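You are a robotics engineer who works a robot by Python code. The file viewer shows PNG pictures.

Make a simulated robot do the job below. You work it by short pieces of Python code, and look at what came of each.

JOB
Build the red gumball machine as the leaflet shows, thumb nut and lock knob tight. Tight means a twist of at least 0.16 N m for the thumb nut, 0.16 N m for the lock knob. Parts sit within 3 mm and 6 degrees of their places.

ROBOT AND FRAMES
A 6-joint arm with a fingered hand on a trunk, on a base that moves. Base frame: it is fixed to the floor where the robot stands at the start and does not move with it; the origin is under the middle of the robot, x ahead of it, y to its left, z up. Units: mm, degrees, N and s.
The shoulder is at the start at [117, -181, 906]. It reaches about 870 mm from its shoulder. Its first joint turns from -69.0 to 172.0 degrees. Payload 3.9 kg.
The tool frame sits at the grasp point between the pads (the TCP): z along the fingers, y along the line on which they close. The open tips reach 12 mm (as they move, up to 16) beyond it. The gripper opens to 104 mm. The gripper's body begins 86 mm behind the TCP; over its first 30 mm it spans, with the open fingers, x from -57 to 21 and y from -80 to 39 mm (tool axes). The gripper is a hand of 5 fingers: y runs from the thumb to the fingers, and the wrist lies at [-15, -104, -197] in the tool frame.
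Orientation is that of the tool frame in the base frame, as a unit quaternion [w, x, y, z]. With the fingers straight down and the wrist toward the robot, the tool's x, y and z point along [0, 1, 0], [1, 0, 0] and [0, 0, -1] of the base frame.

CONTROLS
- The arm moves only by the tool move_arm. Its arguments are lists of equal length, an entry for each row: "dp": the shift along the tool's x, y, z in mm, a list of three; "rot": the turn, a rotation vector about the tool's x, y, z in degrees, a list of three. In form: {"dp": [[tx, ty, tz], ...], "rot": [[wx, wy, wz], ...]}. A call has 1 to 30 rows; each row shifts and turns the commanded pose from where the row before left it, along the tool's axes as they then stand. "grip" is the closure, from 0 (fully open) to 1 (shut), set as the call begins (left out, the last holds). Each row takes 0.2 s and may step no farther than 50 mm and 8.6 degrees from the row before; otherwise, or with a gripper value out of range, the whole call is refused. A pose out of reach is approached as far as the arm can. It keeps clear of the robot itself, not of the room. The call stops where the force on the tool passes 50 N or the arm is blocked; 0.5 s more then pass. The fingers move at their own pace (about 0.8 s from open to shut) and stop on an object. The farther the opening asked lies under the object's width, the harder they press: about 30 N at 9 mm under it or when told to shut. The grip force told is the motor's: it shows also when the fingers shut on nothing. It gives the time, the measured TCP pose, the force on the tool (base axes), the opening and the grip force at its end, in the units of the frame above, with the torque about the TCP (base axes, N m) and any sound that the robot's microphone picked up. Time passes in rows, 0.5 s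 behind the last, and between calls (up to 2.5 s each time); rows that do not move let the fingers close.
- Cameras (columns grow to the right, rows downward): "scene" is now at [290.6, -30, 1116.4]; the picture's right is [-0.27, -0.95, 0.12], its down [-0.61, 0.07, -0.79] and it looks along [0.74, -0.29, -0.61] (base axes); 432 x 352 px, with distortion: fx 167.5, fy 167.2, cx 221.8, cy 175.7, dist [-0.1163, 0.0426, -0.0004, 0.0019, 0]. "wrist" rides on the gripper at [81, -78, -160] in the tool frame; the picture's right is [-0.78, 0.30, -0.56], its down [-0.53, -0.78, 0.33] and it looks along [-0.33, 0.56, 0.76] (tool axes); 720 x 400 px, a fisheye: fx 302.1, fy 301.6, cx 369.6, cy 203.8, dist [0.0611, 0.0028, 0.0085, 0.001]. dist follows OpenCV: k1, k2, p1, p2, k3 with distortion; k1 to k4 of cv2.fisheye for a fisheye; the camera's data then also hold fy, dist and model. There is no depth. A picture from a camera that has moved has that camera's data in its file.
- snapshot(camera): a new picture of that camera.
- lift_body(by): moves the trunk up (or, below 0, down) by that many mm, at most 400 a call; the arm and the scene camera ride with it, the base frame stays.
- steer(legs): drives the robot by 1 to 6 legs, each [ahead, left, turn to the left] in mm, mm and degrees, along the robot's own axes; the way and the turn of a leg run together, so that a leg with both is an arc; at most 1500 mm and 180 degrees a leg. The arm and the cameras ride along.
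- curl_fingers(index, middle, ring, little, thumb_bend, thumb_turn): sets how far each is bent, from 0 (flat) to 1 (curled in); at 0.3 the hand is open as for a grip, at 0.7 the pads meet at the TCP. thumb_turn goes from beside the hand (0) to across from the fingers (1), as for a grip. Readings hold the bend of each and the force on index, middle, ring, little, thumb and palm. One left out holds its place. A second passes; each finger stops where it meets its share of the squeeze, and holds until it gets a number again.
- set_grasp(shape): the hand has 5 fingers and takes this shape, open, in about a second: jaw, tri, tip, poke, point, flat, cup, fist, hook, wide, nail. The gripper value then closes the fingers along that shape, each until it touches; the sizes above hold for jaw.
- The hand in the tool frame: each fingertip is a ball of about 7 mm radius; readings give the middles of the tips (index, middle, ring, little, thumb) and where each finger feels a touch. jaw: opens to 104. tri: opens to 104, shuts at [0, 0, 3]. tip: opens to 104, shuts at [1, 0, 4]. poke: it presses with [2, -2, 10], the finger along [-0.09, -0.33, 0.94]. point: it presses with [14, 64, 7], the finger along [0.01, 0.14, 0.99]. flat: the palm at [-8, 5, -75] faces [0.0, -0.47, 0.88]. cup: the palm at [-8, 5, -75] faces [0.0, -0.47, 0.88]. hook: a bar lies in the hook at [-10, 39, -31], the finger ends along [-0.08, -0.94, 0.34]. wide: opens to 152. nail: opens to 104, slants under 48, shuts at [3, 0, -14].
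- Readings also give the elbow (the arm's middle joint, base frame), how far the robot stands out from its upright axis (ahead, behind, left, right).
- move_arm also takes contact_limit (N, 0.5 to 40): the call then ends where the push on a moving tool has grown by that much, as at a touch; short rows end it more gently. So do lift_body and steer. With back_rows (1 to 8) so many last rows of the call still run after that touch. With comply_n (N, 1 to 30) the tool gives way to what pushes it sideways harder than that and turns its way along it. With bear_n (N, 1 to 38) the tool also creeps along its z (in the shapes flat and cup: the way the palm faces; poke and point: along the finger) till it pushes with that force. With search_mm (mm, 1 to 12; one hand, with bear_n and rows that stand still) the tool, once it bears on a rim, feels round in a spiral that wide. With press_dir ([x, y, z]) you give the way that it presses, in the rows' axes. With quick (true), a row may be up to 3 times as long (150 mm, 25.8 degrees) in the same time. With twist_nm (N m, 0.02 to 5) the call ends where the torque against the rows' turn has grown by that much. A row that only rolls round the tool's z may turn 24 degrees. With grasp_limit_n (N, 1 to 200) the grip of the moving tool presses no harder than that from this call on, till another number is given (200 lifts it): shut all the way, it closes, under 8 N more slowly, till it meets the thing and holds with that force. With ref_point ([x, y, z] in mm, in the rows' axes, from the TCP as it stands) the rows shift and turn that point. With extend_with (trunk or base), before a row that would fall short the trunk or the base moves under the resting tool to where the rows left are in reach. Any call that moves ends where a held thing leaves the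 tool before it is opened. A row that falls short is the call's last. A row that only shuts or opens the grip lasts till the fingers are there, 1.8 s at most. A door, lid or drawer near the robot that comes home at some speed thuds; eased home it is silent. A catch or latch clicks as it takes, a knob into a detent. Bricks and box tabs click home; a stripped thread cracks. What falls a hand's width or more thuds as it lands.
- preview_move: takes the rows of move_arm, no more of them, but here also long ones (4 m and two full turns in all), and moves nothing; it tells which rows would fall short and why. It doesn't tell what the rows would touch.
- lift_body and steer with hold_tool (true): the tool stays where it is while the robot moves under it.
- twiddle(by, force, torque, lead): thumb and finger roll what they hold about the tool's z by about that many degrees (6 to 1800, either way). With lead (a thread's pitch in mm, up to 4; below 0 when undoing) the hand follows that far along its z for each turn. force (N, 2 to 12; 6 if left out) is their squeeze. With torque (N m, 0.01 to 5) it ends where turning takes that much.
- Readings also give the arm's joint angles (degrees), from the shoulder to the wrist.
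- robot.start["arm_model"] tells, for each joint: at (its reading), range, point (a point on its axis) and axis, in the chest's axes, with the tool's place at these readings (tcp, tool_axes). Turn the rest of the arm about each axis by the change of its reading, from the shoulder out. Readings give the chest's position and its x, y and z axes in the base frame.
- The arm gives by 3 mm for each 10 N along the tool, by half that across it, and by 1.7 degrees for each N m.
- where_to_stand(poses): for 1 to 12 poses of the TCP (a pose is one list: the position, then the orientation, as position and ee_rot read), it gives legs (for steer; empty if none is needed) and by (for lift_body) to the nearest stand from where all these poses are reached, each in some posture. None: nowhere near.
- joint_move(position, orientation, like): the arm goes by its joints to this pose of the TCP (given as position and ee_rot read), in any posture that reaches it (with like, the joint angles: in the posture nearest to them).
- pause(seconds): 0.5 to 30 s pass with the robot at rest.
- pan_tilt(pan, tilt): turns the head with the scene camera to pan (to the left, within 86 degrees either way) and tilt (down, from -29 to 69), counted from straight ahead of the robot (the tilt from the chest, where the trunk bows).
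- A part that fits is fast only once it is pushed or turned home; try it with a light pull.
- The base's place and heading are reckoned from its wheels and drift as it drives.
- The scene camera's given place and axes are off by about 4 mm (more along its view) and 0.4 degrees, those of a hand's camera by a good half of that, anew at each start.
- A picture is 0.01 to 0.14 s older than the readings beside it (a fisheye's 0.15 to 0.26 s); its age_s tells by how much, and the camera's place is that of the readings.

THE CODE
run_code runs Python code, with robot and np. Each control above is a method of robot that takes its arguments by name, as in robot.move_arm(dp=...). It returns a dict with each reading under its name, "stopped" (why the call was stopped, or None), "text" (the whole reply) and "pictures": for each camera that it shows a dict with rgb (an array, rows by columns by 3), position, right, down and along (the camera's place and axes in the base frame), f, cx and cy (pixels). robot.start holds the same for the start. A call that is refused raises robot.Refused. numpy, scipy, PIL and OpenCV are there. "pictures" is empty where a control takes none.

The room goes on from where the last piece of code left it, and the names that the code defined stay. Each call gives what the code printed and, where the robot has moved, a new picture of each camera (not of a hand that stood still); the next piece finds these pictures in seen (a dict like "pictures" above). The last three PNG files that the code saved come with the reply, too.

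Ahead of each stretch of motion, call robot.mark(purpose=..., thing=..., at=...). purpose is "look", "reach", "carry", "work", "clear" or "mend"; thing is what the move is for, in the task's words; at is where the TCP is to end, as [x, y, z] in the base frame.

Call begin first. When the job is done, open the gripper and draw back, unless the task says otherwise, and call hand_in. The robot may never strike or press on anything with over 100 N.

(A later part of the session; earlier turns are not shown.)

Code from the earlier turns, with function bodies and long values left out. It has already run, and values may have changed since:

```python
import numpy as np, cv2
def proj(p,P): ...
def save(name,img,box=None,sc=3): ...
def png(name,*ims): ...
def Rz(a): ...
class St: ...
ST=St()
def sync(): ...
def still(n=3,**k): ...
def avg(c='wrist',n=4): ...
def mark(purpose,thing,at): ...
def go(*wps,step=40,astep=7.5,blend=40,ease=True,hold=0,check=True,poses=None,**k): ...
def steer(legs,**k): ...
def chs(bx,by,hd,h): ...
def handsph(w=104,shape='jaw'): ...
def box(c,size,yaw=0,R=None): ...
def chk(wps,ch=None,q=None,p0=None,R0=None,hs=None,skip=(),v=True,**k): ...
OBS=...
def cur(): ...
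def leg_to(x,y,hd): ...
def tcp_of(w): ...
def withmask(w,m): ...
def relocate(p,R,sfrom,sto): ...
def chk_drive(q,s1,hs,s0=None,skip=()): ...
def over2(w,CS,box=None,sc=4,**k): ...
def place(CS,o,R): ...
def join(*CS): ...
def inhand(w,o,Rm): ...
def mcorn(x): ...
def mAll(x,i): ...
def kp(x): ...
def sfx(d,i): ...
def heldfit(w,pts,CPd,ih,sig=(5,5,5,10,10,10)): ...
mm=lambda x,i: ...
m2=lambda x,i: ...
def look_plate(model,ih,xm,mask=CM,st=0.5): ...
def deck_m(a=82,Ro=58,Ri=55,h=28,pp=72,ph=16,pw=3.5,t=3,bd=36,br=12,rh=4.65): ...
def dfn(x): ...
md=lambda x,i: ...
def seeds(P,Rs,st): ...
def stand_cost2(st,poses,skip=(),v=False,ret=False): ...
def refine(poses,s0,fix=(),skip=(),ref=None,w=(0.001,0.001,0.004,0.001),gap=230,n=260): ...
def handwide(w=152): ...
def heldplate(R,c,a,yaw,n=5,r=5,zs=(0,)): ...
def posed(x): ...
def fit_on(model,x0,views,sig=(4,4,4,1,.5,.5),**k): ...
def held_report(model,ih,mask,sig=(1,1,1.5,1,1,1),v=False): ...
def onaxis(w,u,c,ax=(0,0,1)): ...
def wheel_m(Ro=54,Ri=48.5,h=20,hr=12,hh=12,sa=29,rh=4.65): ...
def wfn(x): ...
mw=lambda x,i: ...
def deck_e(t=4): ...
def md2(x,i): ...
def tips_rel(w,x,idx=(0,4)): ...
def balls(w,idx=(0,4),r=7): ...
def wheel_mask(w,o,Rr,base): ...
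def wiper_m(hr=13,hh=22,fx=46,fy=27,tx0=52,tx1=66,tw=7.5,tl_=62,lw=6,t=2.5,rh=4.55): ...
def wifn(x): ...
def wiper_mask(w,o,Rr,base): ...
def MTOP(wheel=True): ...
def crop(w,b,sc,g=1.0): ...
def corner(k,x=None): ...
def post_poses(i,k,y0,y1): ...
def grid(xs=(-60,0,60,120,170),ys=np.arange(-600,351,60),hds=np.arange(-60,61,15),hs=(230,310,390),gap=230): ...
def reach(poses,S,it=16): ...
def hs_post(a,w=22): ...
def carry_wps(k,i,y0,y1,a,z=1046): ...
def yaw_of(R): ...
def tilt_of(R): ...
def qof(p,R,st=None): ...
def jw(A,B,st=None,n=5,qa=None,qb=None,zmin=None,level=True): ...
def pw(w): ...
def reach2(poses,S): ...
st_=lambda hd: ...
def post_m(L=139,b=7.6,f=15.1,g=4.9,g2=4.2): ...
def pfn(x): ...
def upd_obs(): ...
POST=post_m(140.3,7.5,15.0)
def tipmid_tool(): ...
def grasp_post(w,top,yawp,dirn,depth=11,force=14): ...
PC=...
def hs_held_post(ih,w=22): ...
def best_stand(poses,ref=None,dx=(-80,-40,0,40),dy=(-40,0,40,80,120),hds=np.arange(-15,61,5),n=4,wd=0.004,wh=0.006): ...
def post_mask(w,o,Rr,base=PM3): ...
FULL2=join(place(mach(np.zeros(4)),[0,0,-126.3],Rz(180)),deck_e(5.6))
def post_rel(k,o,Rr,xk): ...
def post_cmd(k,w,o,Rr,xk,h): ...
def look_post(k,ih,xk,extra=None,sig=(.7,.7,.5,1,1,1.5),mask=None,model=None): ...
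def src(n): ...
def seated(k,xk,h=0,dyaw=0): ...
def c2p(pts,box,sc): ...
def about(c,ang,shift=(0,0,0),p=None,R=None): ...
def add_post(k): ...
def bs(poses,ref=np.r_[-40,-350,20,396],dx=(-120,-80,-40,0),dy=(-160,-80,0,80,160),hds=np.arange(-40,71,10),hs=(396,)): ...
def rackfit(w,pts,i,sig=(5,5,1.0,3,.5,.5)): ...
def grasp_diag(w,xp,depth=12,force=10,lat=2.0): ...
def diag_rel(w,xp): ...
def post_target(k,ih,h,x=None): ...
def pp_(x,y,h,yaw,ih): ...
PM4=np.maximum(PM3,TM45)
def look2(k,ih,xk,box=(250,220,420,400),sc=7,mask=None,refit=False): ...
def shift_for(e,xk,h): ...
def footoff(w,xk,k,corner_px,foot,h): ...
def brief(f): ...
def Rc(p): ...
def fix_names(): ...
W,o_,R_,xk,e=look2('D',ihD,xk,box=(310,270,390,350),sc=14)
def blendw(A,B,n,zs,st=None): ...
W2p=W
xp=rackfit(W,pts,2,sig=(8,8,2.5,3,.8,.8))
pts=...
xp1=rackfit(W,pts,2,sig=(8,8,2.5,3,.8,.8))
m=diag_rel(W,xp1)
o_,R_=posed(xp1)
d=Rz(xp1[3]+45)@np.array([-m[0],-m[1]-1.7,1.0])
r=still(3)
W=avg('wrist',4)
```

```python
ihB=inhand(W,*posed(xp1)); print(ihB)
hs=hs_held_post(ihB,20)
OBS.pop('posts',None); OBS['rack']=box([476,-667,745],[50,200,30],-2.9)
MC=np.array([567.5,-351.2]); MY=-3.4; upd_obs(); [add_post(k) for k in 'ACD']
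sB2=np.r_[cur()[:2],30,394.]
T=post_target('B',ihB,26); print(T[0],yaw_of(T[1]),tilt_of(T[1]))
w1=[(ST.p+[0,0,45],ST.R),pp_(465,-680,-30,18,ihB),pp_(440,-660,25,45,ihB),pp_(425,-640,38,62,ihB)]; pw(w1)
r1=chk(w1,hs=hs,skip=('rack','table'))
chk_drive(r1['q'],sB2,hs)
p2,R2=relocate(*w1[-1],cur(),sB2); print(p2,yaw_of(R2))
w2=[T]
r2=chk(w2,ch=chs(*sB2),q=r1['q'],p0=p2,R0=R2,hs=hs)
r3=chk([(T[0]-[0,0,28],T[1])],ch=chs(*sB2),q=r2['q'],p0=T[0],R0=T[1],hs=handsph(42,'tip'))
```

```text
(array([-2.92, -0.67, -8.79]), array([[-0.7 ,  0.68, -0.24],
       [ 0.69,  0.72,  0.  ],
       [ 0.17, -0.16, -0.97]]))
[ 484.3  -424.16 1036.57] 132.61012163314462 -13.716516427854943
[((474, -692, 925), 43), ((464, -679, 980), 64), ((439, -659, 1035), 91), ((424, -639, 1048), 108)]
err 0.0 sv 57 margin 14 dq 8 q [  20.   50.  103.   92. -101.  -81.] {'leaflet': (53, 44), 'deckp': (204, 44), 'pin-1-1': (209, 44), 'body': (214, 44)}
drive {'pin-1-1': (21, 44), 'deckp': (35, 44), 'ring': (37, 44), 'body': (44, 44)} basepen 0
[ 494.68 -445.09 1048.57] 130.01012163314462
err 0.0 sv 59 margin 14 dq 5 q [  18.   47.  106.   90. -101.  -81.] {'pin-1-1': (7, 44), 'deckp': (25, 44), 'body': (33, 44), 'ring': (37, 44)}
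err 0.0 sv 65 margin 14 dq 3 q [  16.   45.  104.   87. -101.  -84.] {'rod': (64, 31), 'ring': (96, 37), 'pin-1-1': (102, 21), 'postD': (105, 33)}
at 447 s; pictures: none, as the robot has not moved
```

```python
r=still(1,grip=1,grasp_limit_n=12)
mark('carry','post',T[0]-[0,0,26])
r=go((ST.p+[0,0,22],ST.R),step=7,contact_limit=5)
assert not r['stopped'] and r['finger_force']>6
r=go((ST.p+[0,0,22],ST.R),*w1[1:],step=30,astep=7)
assert r['finger_force']>6
r=steer([leg_to(*sB2[:3])]); sync(); print(cur())
W=avg('wrist',4); p,R=tcp_of(W); o_,R_=p+R@ihB[0],R@ihB[1]
PM5=PM4.copy()
xk,CSk=fit_on(FULL2,xk,[withmask(W,post_mask(W,o_,R_,PM4))],sig=(6,6,3,1,.7,.7))
png('a.png',over2(W,join(place(POST,o_,R_),CSk),(180,150,430,400),5))
post_rel('B',o_,R_,xk)
```

```text
t 447.2 stop None | p [ 475.1 -692.7  878.7] err [ 0.42 -0.18 -1.83] rerr [0.09 0.07 0.12] | F [-0.1, -0.3, -0.3] M [-0.03, -0.01, -0.01] | w 17.4 gf 5.2 [5.2, 0.1, 0.0, 0.0, 5.0, 0.0] | q [3.3, 34.5, 0.0, 94.7, 45.6, -59.3, -39.6]
   > mean force: [-0.2, 0.06, 0.19]
   > touch: [[1.2, 9.9, 3.8], -, -, -, [0.2, -12.9, 2.2]]
   > joints allow a turn about the tool's z of: [210.0, -130.0]
t 448.8 stop None | p [ 472.9 -692.9  899.8] err [-1.78 -0.38 -2.73] rerr [0.09 0.07 0.12] | F [0.8, 0.2, -1.6] M [0.01, 0.01, 0.0] | w 15.9 gf 11.8 [11.7, 0.1, 0.0, 0.1, 11.4, 0.0] | q [3.0, 36.6, 0.0, 98.1, 46.2, -61.1, -36.7]
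   > touch: [[0.3, 9.9, 4.1], -, -, -, [1.2, -12.4, 3.2]]
   > joints allow a turn about the tool's z of: [200.0, -90.0]
t 451.4 stop None | p [ 424.  -640.7 1046.4] err [-0.07 -1.13 -2.17] rerr [ 0.17 -0.23 -0.25] | F [0.7, -0.2, -1.5] M [0.0, -0.02, -0.01] | w 15.9 gf 12.0 [11.6, 0.0, 0.1, 0.0, 11.2, 0.1] | q [19.2, 50.0, 0.0, 103.3, 92.0, -99.7, -80.7]
   > touch: [[1.4, 9.3, 3.9], -, -, -, [0.2, -12.9, 3.4]]
   > joints allow a turn about the tool's z of: [50.0, -10.0]
t 453.1 stop None | p [ 493.8 -439.4 1047.9] err [0. 0. 0.] rerr [0. 0. 0.] | F [0.3, 0.2, -0.7] M [0.03, 0.01, -0.02] | w 15.9 gf 11.7 [11.1, 0.0, 0.0, 0.0, 10.9, 0.0] | q [19.7, 49.4, 0.0, 103.2, 91.5, -100.8, -80.6]
   > touch: [[0.6, 9.9, 4.1], -, -, -, [1.0, -13.0, 2.8]]
   base [-45.7, -360.9, 30.3] chest [-69.0, -378.4, 1342.8] out [466.0, 326.0, 284.0, 508.0]
[ -45.7 -360.9   30.3  394. ]
x [ 567.04 -352.04  880.57  176.45   -0.92   -0.68] 
 sd [0.16 0.23 0.47 0.1  0.1  0.13] n [215] mad [0.18]
box (180, 150, 430, 400) sc 5
bottom rel pin [ 13.16 -15.06  35.2 ] angles [ 0.68  0.86 -1.95]
at 453 s; pictures: scene, wrist, a.png
```

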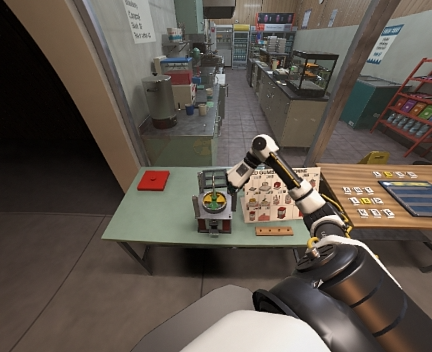

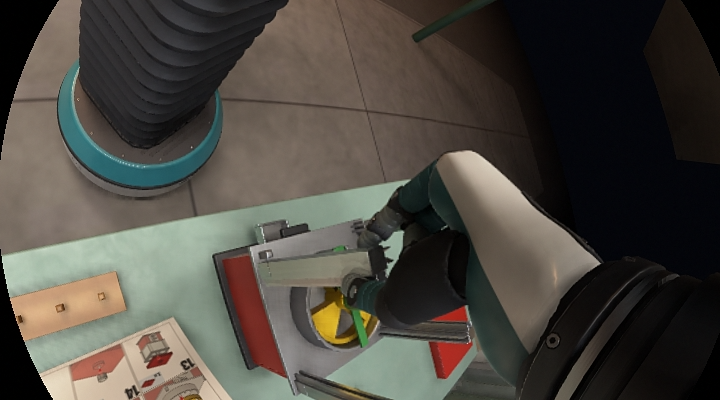

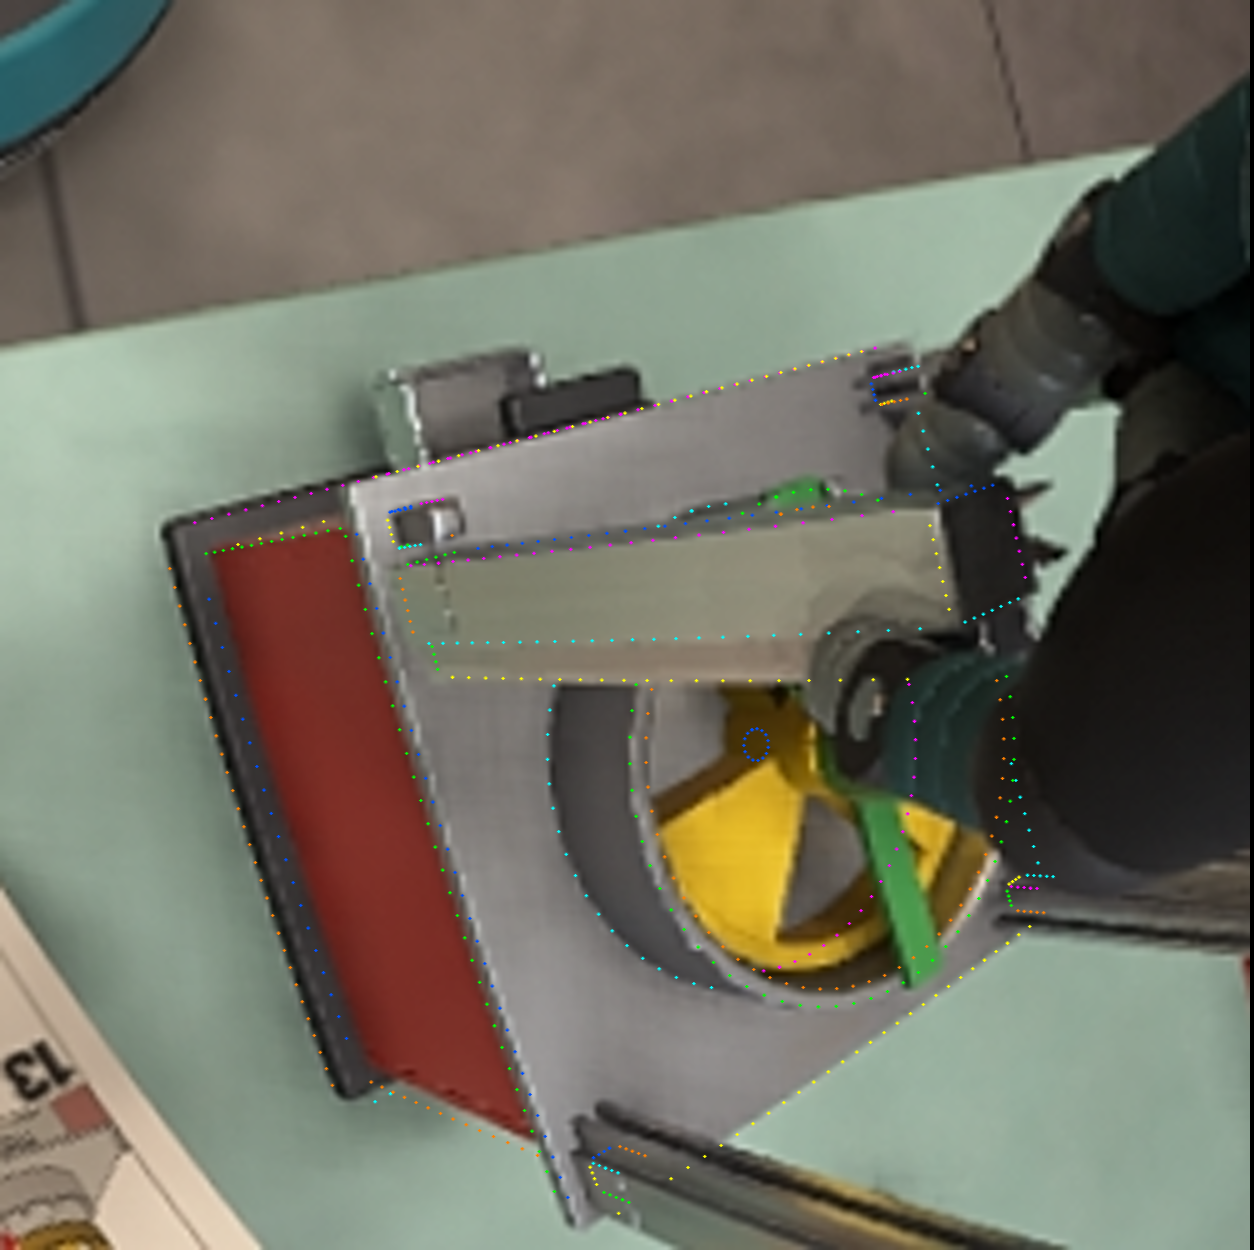

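```python
T=post_cmd('B',W,o_,R_,xk,24); print(T[0]-ST.p)
r=go(T,step=8,astep=2)
W,o_,R_,xk,e=look2('B',ihB,xk,box=(235,235,315,305),sc=14)
save('b.png',W['rgb'],(242,248,282,292),26)
```

```text
[-13.88  17.36 -11.64]
t 454.6 stop None | p [ 480.7 -422.7 1036.6] err [ 0.78 -0.66  0.34] rerr [-0.19 -0.29  0.1 ] | F [-0.1, 1.0, -1.8] M [0.01, 0.0, -0.01] | w 15.9 gf 11.9 [11.5, 0.0, 0.0, 0.0, 11.3, 0.0] | q [18.8, 45.4, 0.0, 106.4, 87.5, -102.6, -80.0]
   > touch: [[-0.2, 9.9, 4.3], -, -, -, [1.3, -13.6, 2.5]]
   > joints allow a turn about the tool's z of: [200.0, -10.0]
[ 565.77 -349.86  881.98  176.67   -0.86    0.34]
box (235, 235, 315, 305) sc 14
bottom rel pin [-0.37 -0.94 22.07] angles [-0.13 -1.14 -0.08]
at 455 s; pictures: scene, wrist, a.png, b.png
```

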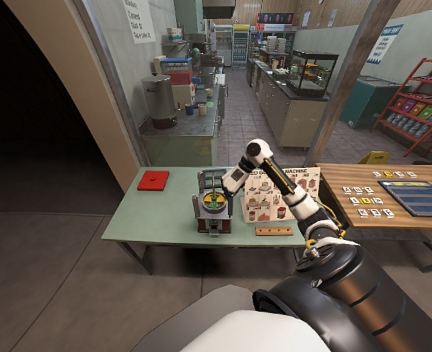

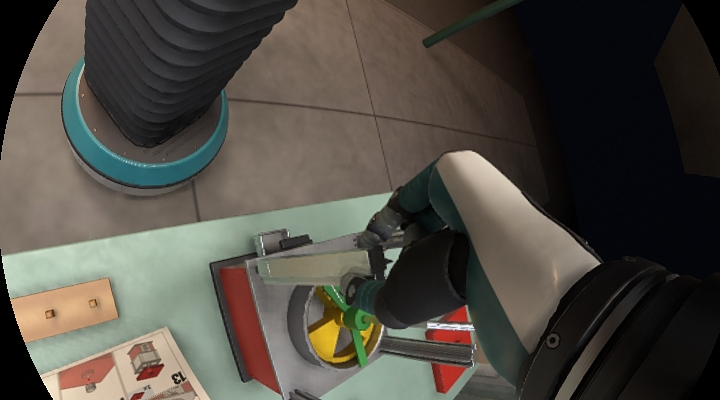

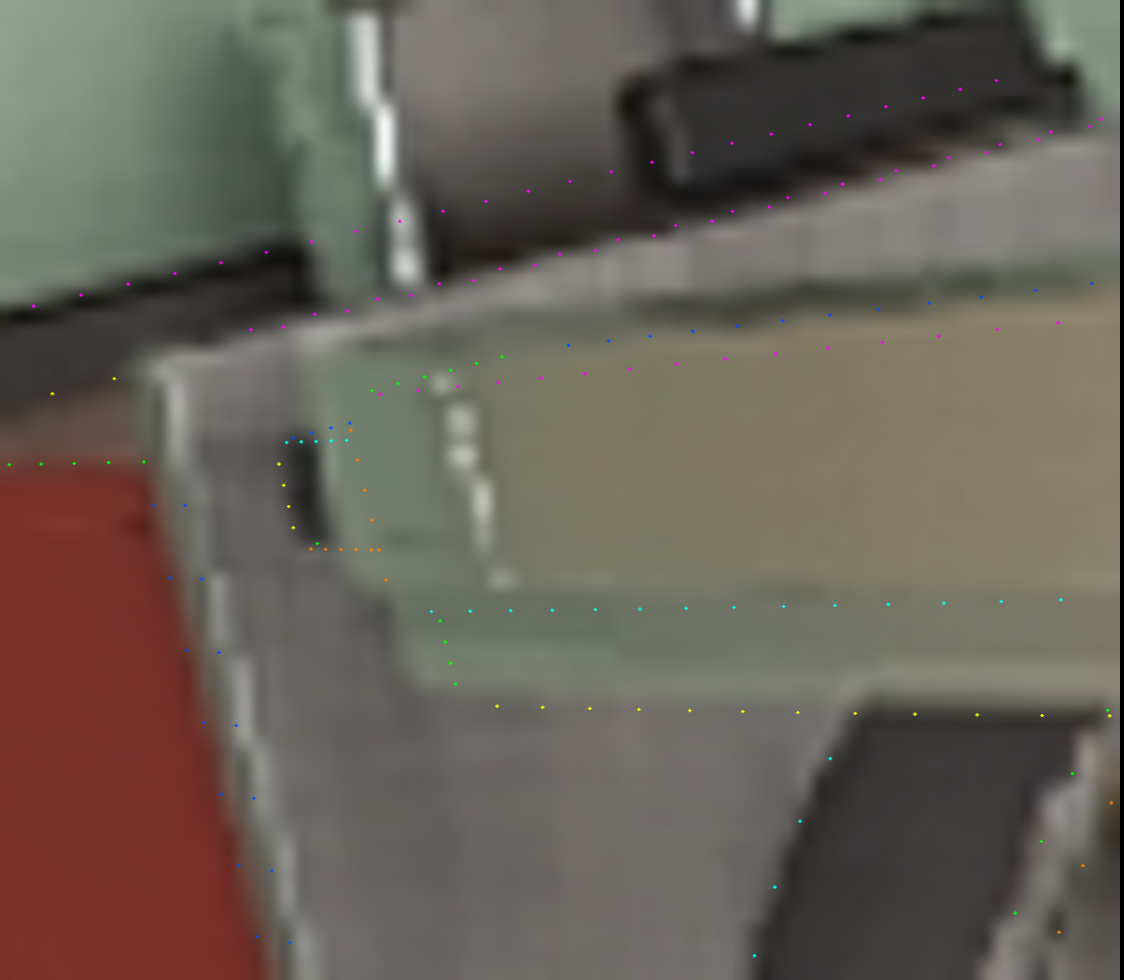

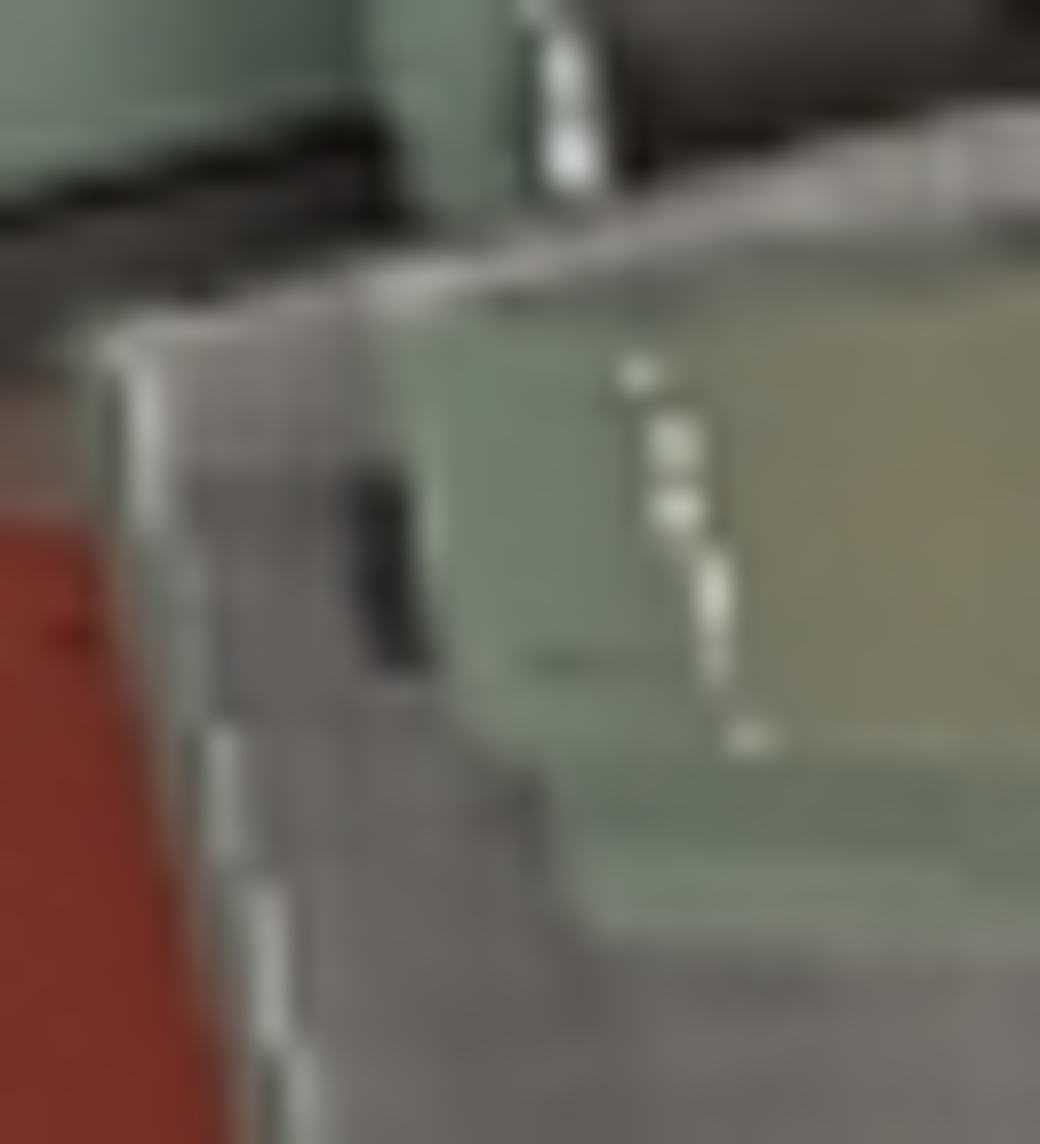

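```python
pd_=c2p({'c':(108,335),'A':(378,318),'D':(465,748),'Y1':(590,938)},(242,248),26); cc=pd_.pop('c')
for h in (20,23): footoff(W,xk,'B',cc,pd_,h)
pts=dict(pd_); pts.update(c2p({'a':(932,510),'b':(1008,476),'c':(1035,592),'d':(962,625)},(180,150),5))
o1,R1=heldfit(W,pts,PC,ihB,sig=(1,1,.7,3,3,3)); e,a=post_rel('B',o1,R1,xk)
png('a.png',over2(W,join(place(POST,o1,R1),place(FULL2,*posed(xk))),(235,225,405,305),7))
```

```text
B 20 post centre from deck corner (post axes) [[9.4, -7.9], [9.0, -9.0], [9.0, -9.6]] [ 9.15 -8.85]  corner rel centre [-89.5  89.4]
B 23 post centre from deck corner (post axes) [[8.0, -7.7], [7.6, -8.6], [7.5, -9.1]] [ 7.7  -8.47]  corner rel centre [-89.5  89.4]
corners x [-0.13  0.45  0.49 -1.5   1.33  1.17] res 1.1
held [ 481.54 -420.19 1046.37] [ 0.4   2.57 87.8 ]
bottom rel pin [-3.27 -4.08 22.57] angles [-1.7   0.09  1.12]
box (235, 225, 405, 305) sc 7
at 455 s; pictures: a.png
```

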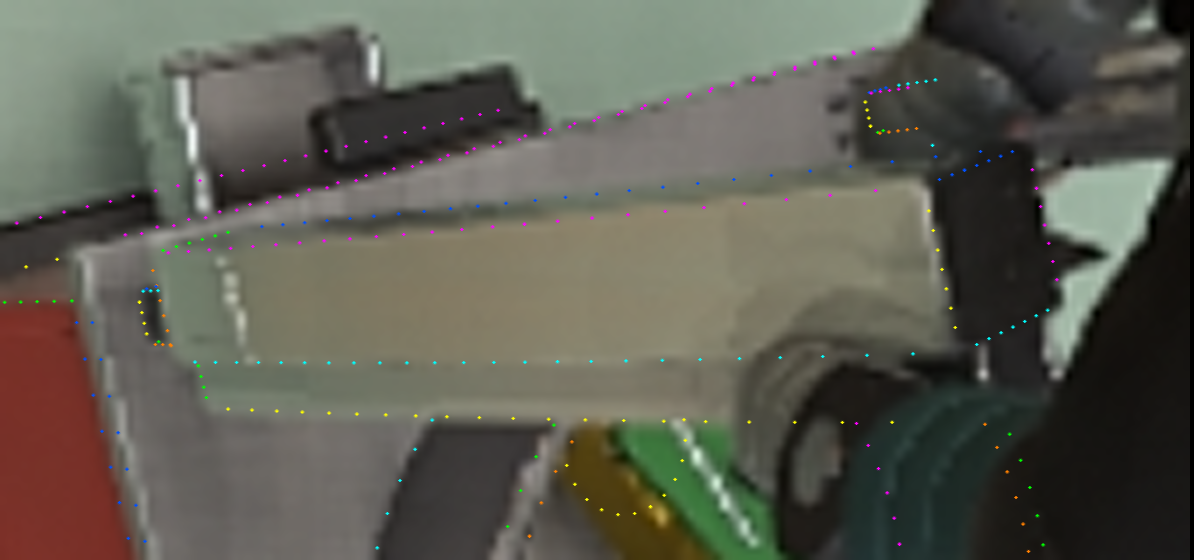

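```python
ihB=inhand(W,o1,R1)
d=Rz(MY)@np.array([3.3,4.1,-1.5])
r=go((ST.p+d,ST.R),step=1.5)
W,o_,R_,xk,e=look2('B',ihB,xk,box=(235,235,315,305),sc=14)
save('b.png',W['rgb'],(240,243,280,287),26)
```

```text
t 456.1 stop None | p [ 484.  -420.2 1034.9] err [ 0.54 -2.05  0.14] rerr [-0.08 -0.25  0.11] | F [0.0, -0.2, -1.7] M [0.06, 0.02, 0.01] | w 15.9 gf 11.6 [11.5, 0.0, 0.0, 0.1, 11.3, 0.0] | q [19.7, 44.1, 0.0, 105.3, 86.3, -103.6, -80.5]
   > touch: [[1.3, 10.3, 4.3], -, -, -, [0.9, -12.5, 3.3]]
   > joints allow a turn about the tool's z of: [200.0, -10.0]
[ 567.15 -351.65  882.65  176.89   -0.66    0.56]
box (235, 235, 315, 305) sc 14
bottom rel pin [-0.18 -0.19 20.48] angles [-1.8  -0.28  0.9 ]
at 456 s; pictures: scene, wrist, a.png, b.png
```

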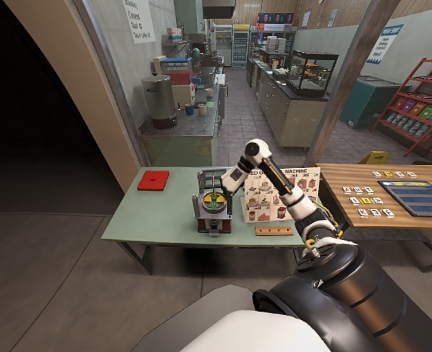

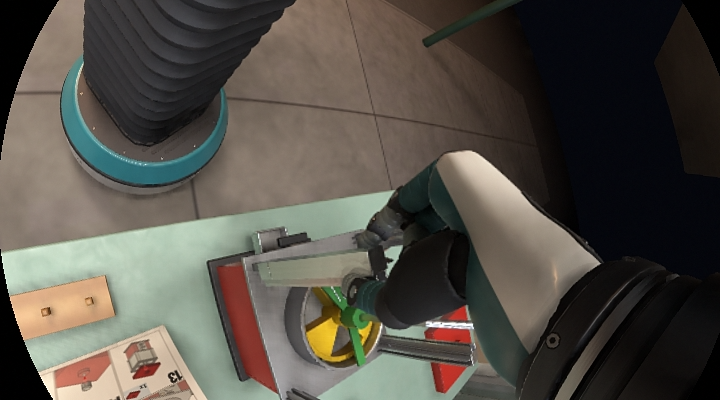

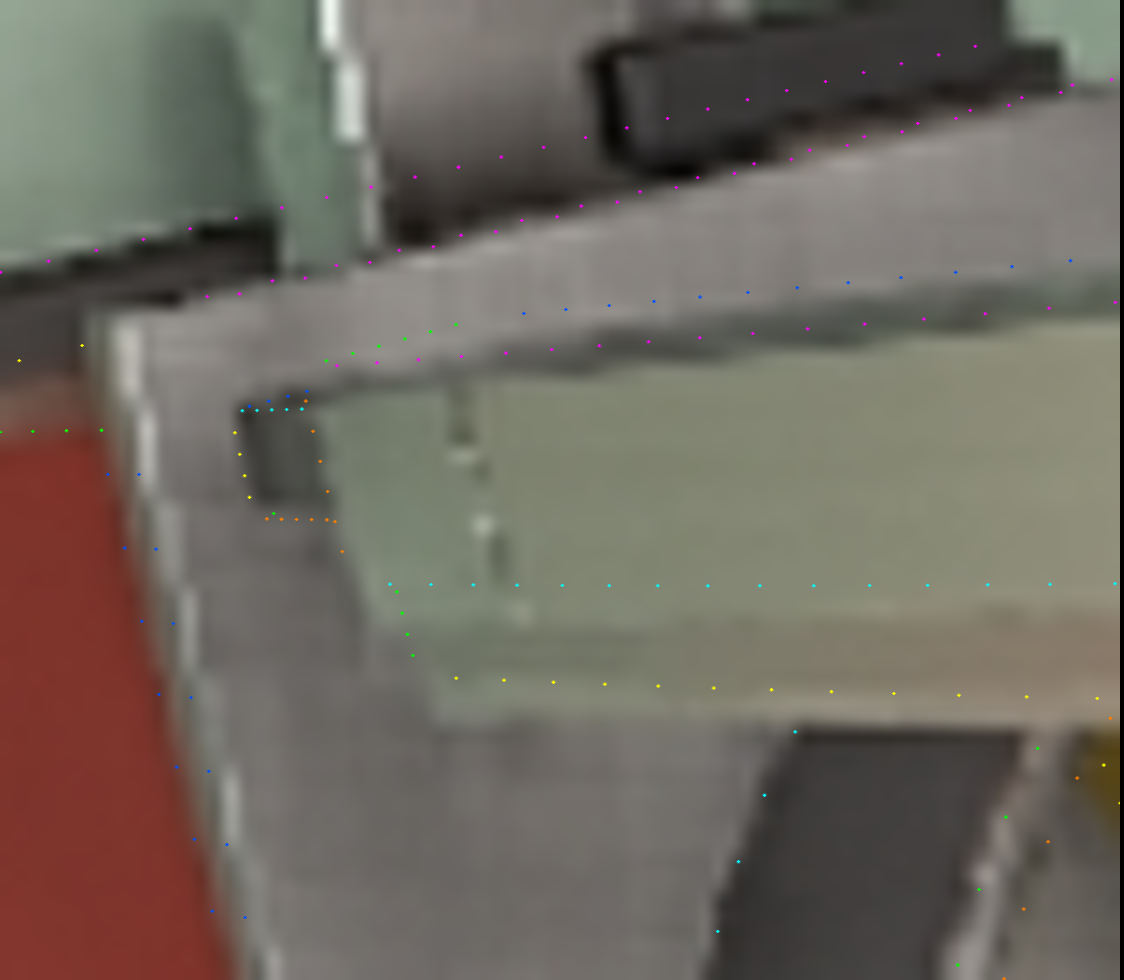

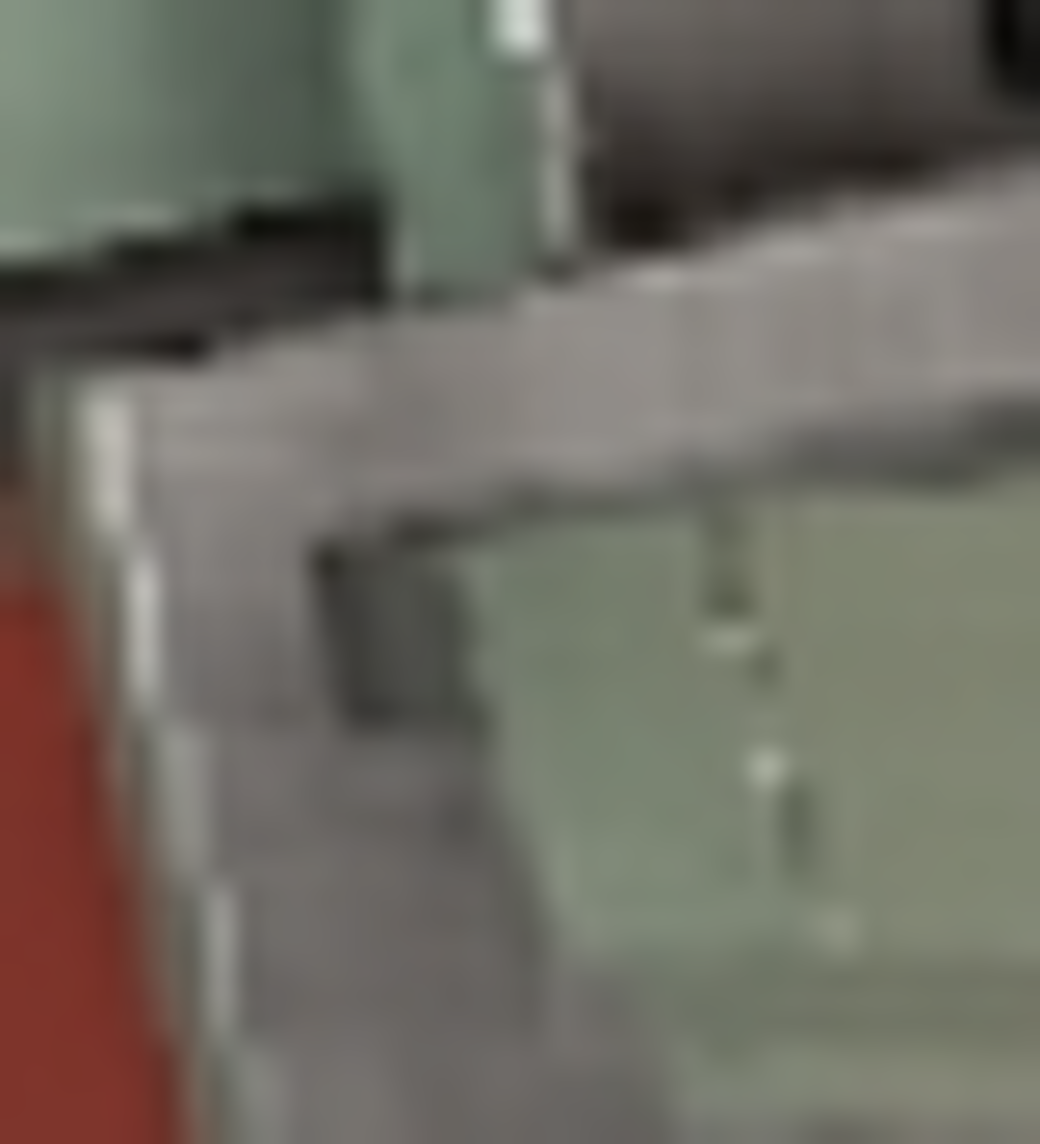

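```python
def footview(W,box=(240,243,284,293),sc=12): return np.array(crop(W,box,sc))
ims=[footview(W)]
Wn=avg('wrist',3); ims.append(footview(Wn))
robot.pause(seconds=1.5)
Wn=avg('wrist',3); ims.append(footview(Wn))
png('a.png',np.hstack(ims))
```

```text
at 458 s; pictures: scene, wrist, a.png
```

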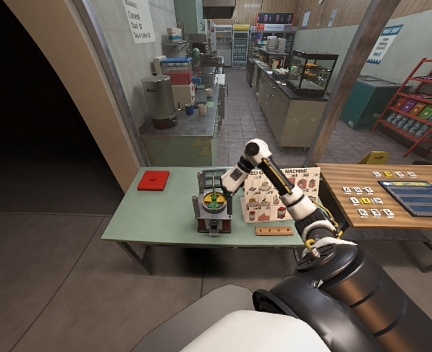

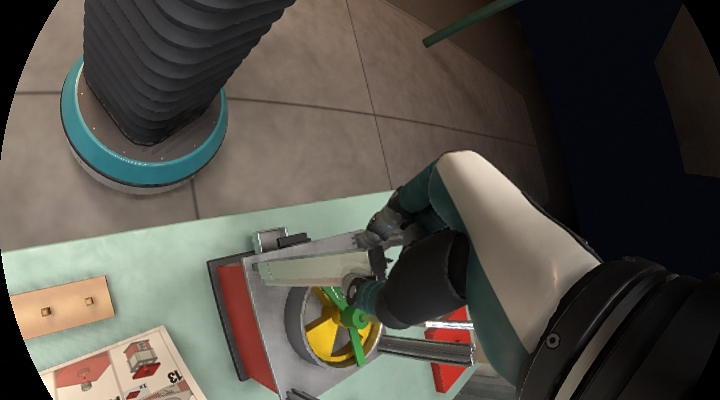

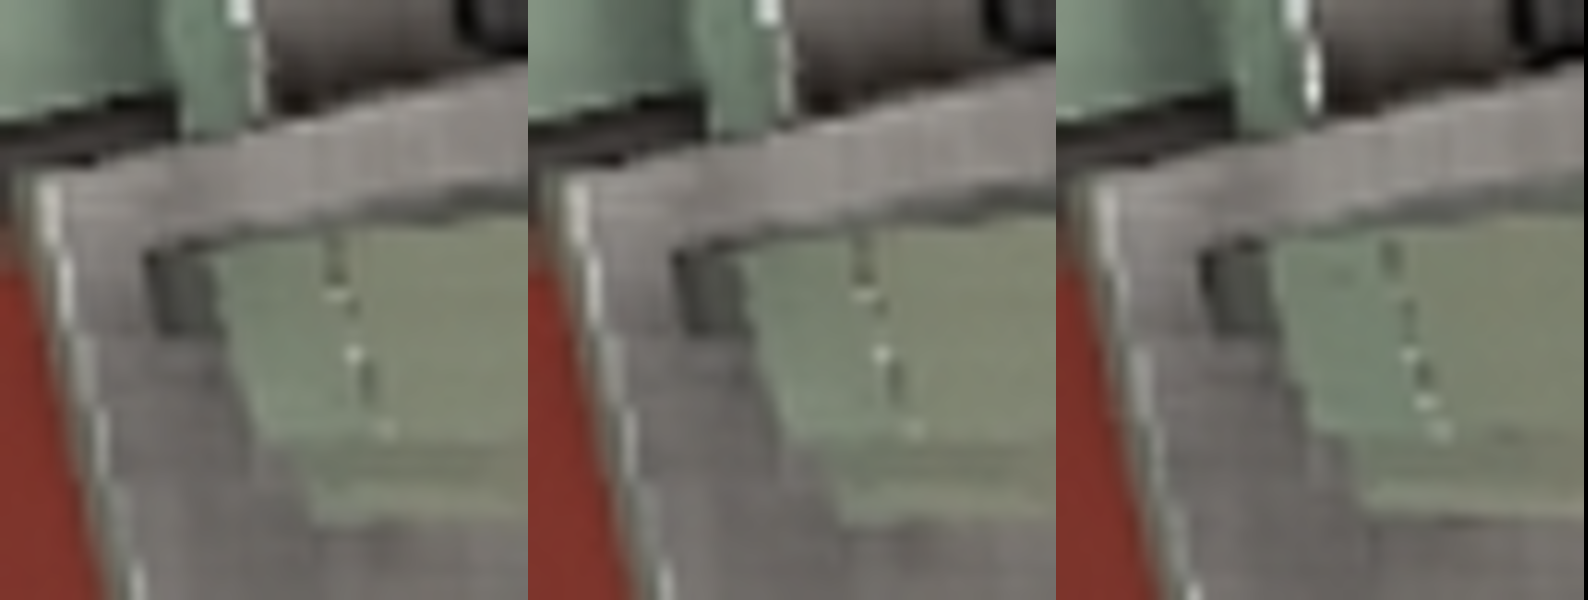

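```python
W=Wn
pd_=c2p({'c':(41,174),'A':(211,243),'D':(256,434),'Y1':(314,512)},(240,243),12); cc=pd_.pop('c')
for h in (19,22): footoff(W,xk,'B',cc,pd_,h)
pts=dict(pd_); pts.update(c2p({'a':(932,510),'b':(1008,476),'c':(1035,592),'d':(962,625)},(180,150),5))
o1,R1=heldfit(W,pts,PC,ihB,sig=(1,1,.7,3,3,3)); e,a=post_rel('B',o1,R1,xk)
png('a.png',over2(W,join(place(POST,o1,R1),place(FULL2,*posed(xk))),(235,225,405,305),7))
print(ST.r['mean force'] if 'mean force' in ST.r else ST.r.keys())
```

```text
B 19 post centre from deck corner (post axes) [[12.4, -14.8], [12.5, -15.4], [12.7, -15.4]] [ 12.52 -15.19]  corner rel centre [-88.5  90.3]
B 22 post centre from deck corner (post axes) [[11.0, -14.5], [11.1, -15.0], [11.2, -14.8]] [ 11.07 -14.76]  corner rel centre [-88.5  90.3]
corners x [ 0.14 -0.06  0.11  0.28 -1.    0.29] res 0.5
held [ 486.2  -418.83 1045.25] [-0.73  2.18 88.07]
bottom rel pin [ 2.22  0.67 20.79] angles [-1.5  -1.27  1.19]
box (235, 225, 405, 305) sc 7
dict_keys(['stopped', 'text', 'time_s', 'position', 'ee_rot', 'force', 'moment', 'width', 'finger_force', 'shape', 'bend', 'finger forces', 'fingertips', 'touch', 'joint angles', 'elbow', "joints allow a turn about the tool's z of", 'trunk travel left (down, up)', 'robot x, y, heading', 'stands out', 'chest position', 'chest axes', 'head pan, tilt', 'pictures'])
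at 458 s; pictures: a.png
```

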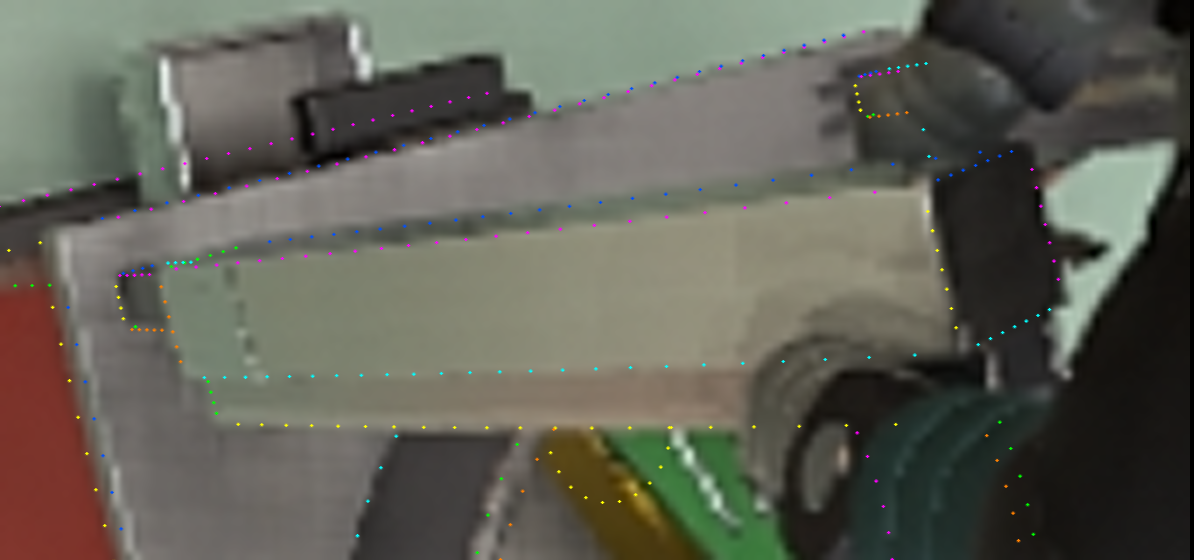

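```python
ihB=inhand(W,o1,R1)
p0=ST.p.copy(); d=Rz(MY)@np.array([-2.7,0,0])
r=go((p0+d,ST.R),step=1.0,hold=3)
W,o_,R_,xk,e=look2('B',ihB,xk,box=(235,235,315,305),sc=14)
```

```text
t 459.1 stop None | p [ 480.8 -419.2 1034.2] err [ 0.03 -1.21 -0.56] rerr [-0.19 -0.29  0.1 ] | F [0.3, -0.2, -1.5] M [0.03, 0.01, 0.0] | w 15.9 gf 11.8 [11.5, 0.0, 0.1, 0.0, 11.2, 0.0] | q [19.3, 44.2, 0.0, 105.9, 86.4, -103.3, -80.2]
   > mean force: [-0.21, -0.06, -1.75]
   > touch: [[1.1, 10.5, 4.4], -, -, -, [0.8, -12.3, 2.8]]
   > joints allow a turn about the tool's z of: [200.0, -10.0]
[ 566.41 -351.37  883.19  176.87   -0.76    0.57]
box (235, 235, 315, 305) sc 14
bottom rel pin [-0.13  1.03 20.04] angles [-1.49 -1.18  1.27]
at 459 s; pictures: scene, wrist, a.png
```

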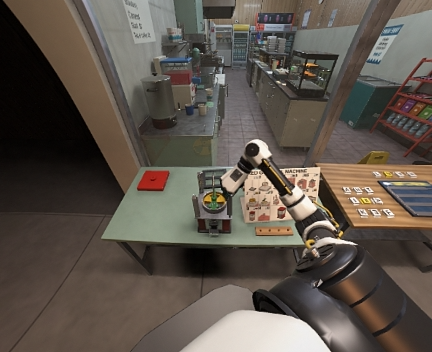

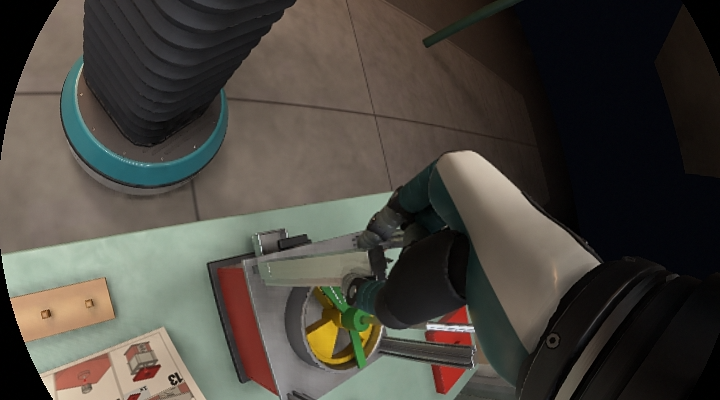

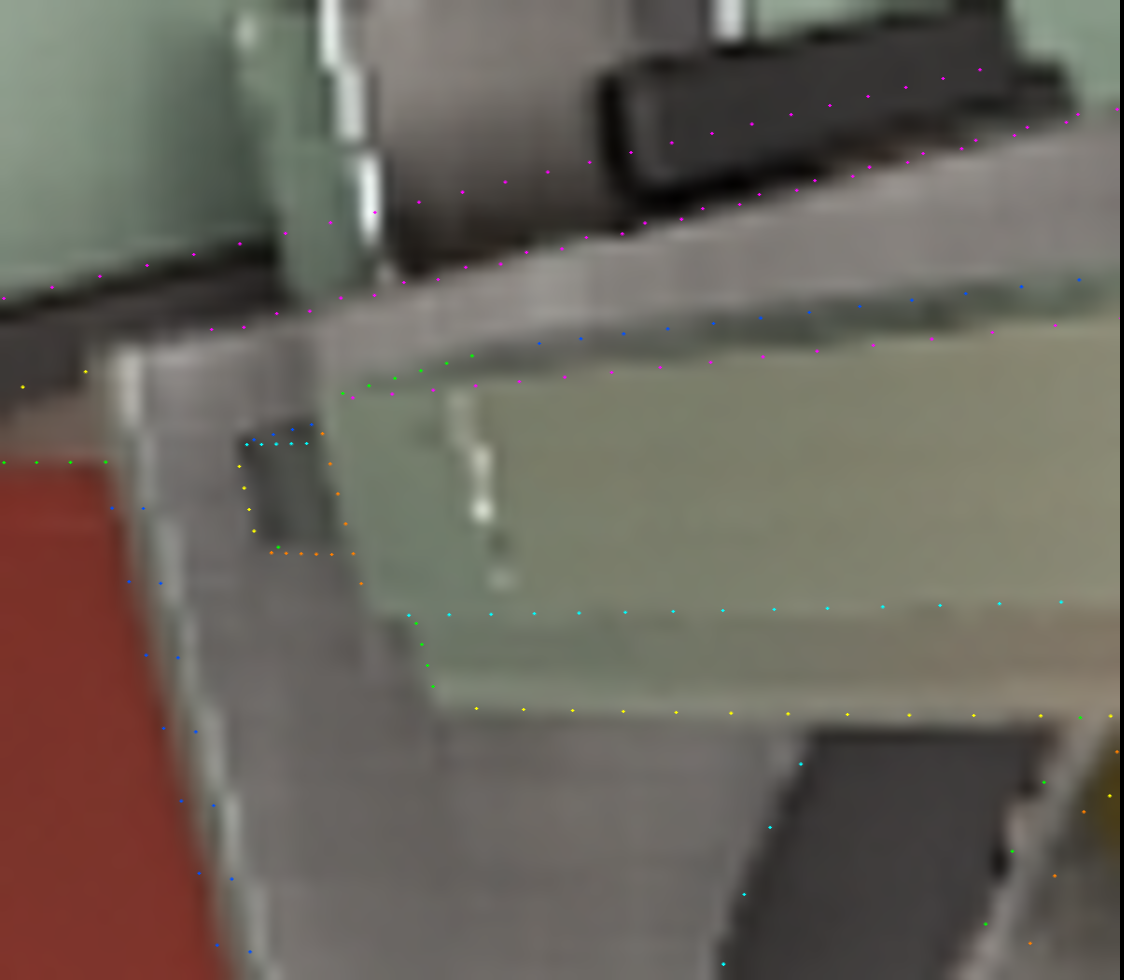

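```python
p0=ST.p.copy(); d=np.array([0,-.3,0])
r=go((p0+d+[0,0,-1],ST.R),(p0+d+[0,0,-28],ST.R),step=2.5,blend=.3,contact_limit=4)
print(ST.p-p0)
W,o_,R_,xk,e=look2('B',ihB,xk,box=(235,235,315,305),sc=14)
```

```text
t 460.9 stop stopped in row 7: the force on the tool changed by as much as was asked; the commanded pose now lies on the row's line, as far along as the tool got | p [ 481.7 -418.4 1027. ] err [ 0.93 -0.11 20.24] rerr [-0.19 -0.29  0.1 ] | F [-0.2, -0.5, -0.1] M [0.02, 0.01, 0.02] | w 16.0 gf 11.9 [11.7, 0.1, 0.0, 0.0, 11.5, 0.1] | q [18.6, 43.6, 0.0, 105.5, 85.5, -102.9, -81.1]
   > touch: [[0.6, 9.3, 5.1], -, -, -, [1.4, -13.3, 2.8]]
   > joints allow a turn about the tool's z of: [200.0, -10.0]
   > stopped in row 7: the force on the tool changed by as much as was asked; the commanded pose now lies on the row's line, as far along as the tool got
[ 0.93 -0.41 -7.76]
[ 565.91 -351.23  882.34  176.9    -0.68    0.73]
box (235, 235, 315, 305) sc 14
bottom rel pin [-0.77  1.15 12.37] angles [-1.52 -1.18  1.24]
at 461 s; pictures: scene, wrist, a.png
```

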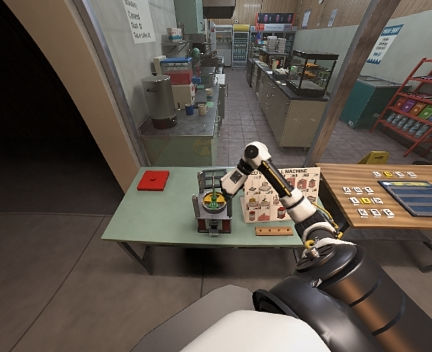

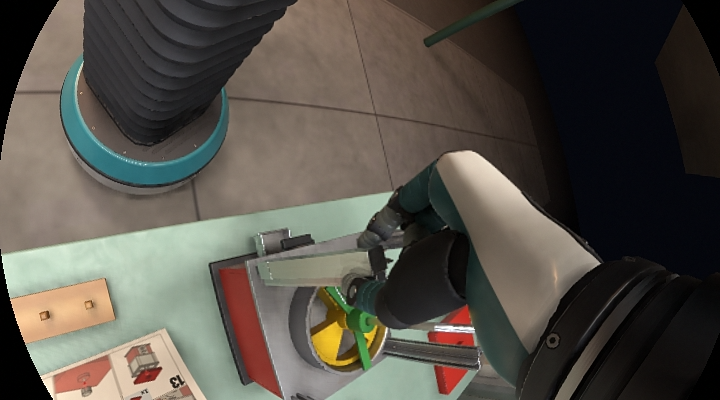

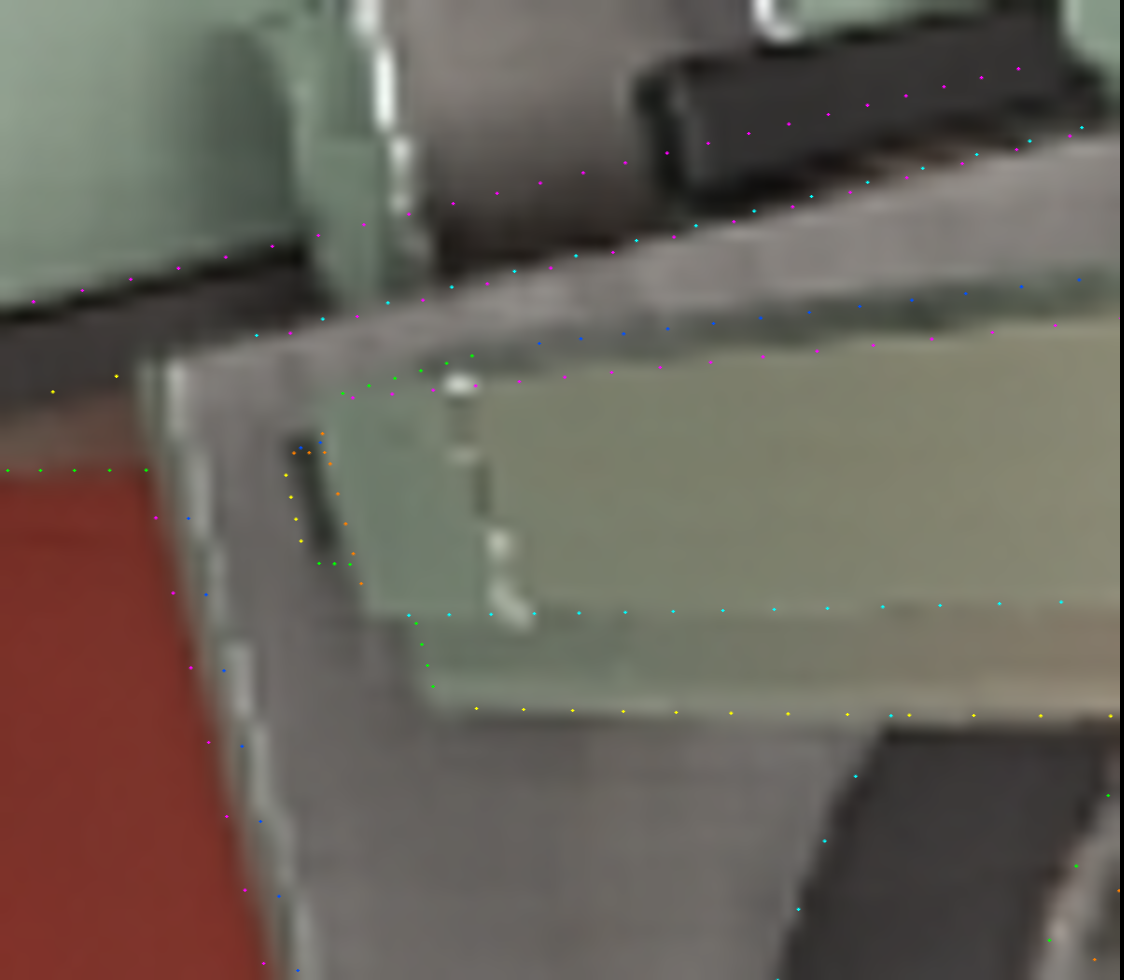

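```python
pd_=c2p({'c':(170,360),'A':(315,394),'D':(366,616),'Y1':(430,715)},(235,235),14); cc=pd_.pop('c')
for h in (15,17): footoff(W,xk,'B',cc,pd_,h)
```

```text
B 15 post centre from deck corner (post axes) [[10.7, -10.9], [10.7, -11.2], [10.4, -11.5]] [ 10.62 -11.21]  corner rel centre [-88.5  89.9]
B 17 post centre from deck corner (post axes) [[9.8, -10.7], [9.8, -10.9], [9.4, -11.1]] [  9.66 -10.93]  corner rel centre [-88.5  89.9]
at 461 s; pictures: none, as the robot has not moved
```

```python
p0=ST.p.copy(); d=Rz(MY)@np.array([.8,2.0,0])
r=go((p0+d*.4+[0,0,1.5],ST.R),(p0+d+[0,0,1.2],ST.R),(p0+d+[0,0,-21],ST.R),step=2,blend=.3,contact_limit=4)
print(ST.p-p0)
W,o_,R_,xk,e=look2('B',ihB,xk,box=(235,235,315,305),sc=14)
```

```text
t 464.4 stop stopped in row 14: the force on the tool changed by as much as was asked; the commanded pose now lies on the row's line, as far along as the tool got | p [ 482.1 -417.6 1009.8] err [-0.52 -1.15  3.8 ] rerr [-0.  0. -0.] | F [0.7, 0.6, 0.7] M [-0.01, -0.01, 0.04] | w 16.0 gf 12.2 [11.7, 0.0, 0.1, 0.0, 11.7, 0.0] | q [17.7, 41.7, 0.0, 104.0, 83.0, -102.7, -83.2]
   > touch: [[0.7, 9.6, 4.3], -, -, -, [0.1, -13.6, 3.2]]
   > joints allow a turn about the tool's z of: [210.0, -10.0]
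   > stopped in row 14: the force on the tool changed by as much as was asked; the commanded pose now lies on the row's line, as far along as the tool got
[  0.4   0.8 -17.2]
[ 567.4  -352.34  882.87  176.86   -0.88    0.56]
box (235, 235, 315, 305) sc 14
bottom rel pin [ 0.16  2.77 -5.46] angles [-1.43 -1.2   1.26]
at 464 s; pictures: scene, wrist, a.png
```

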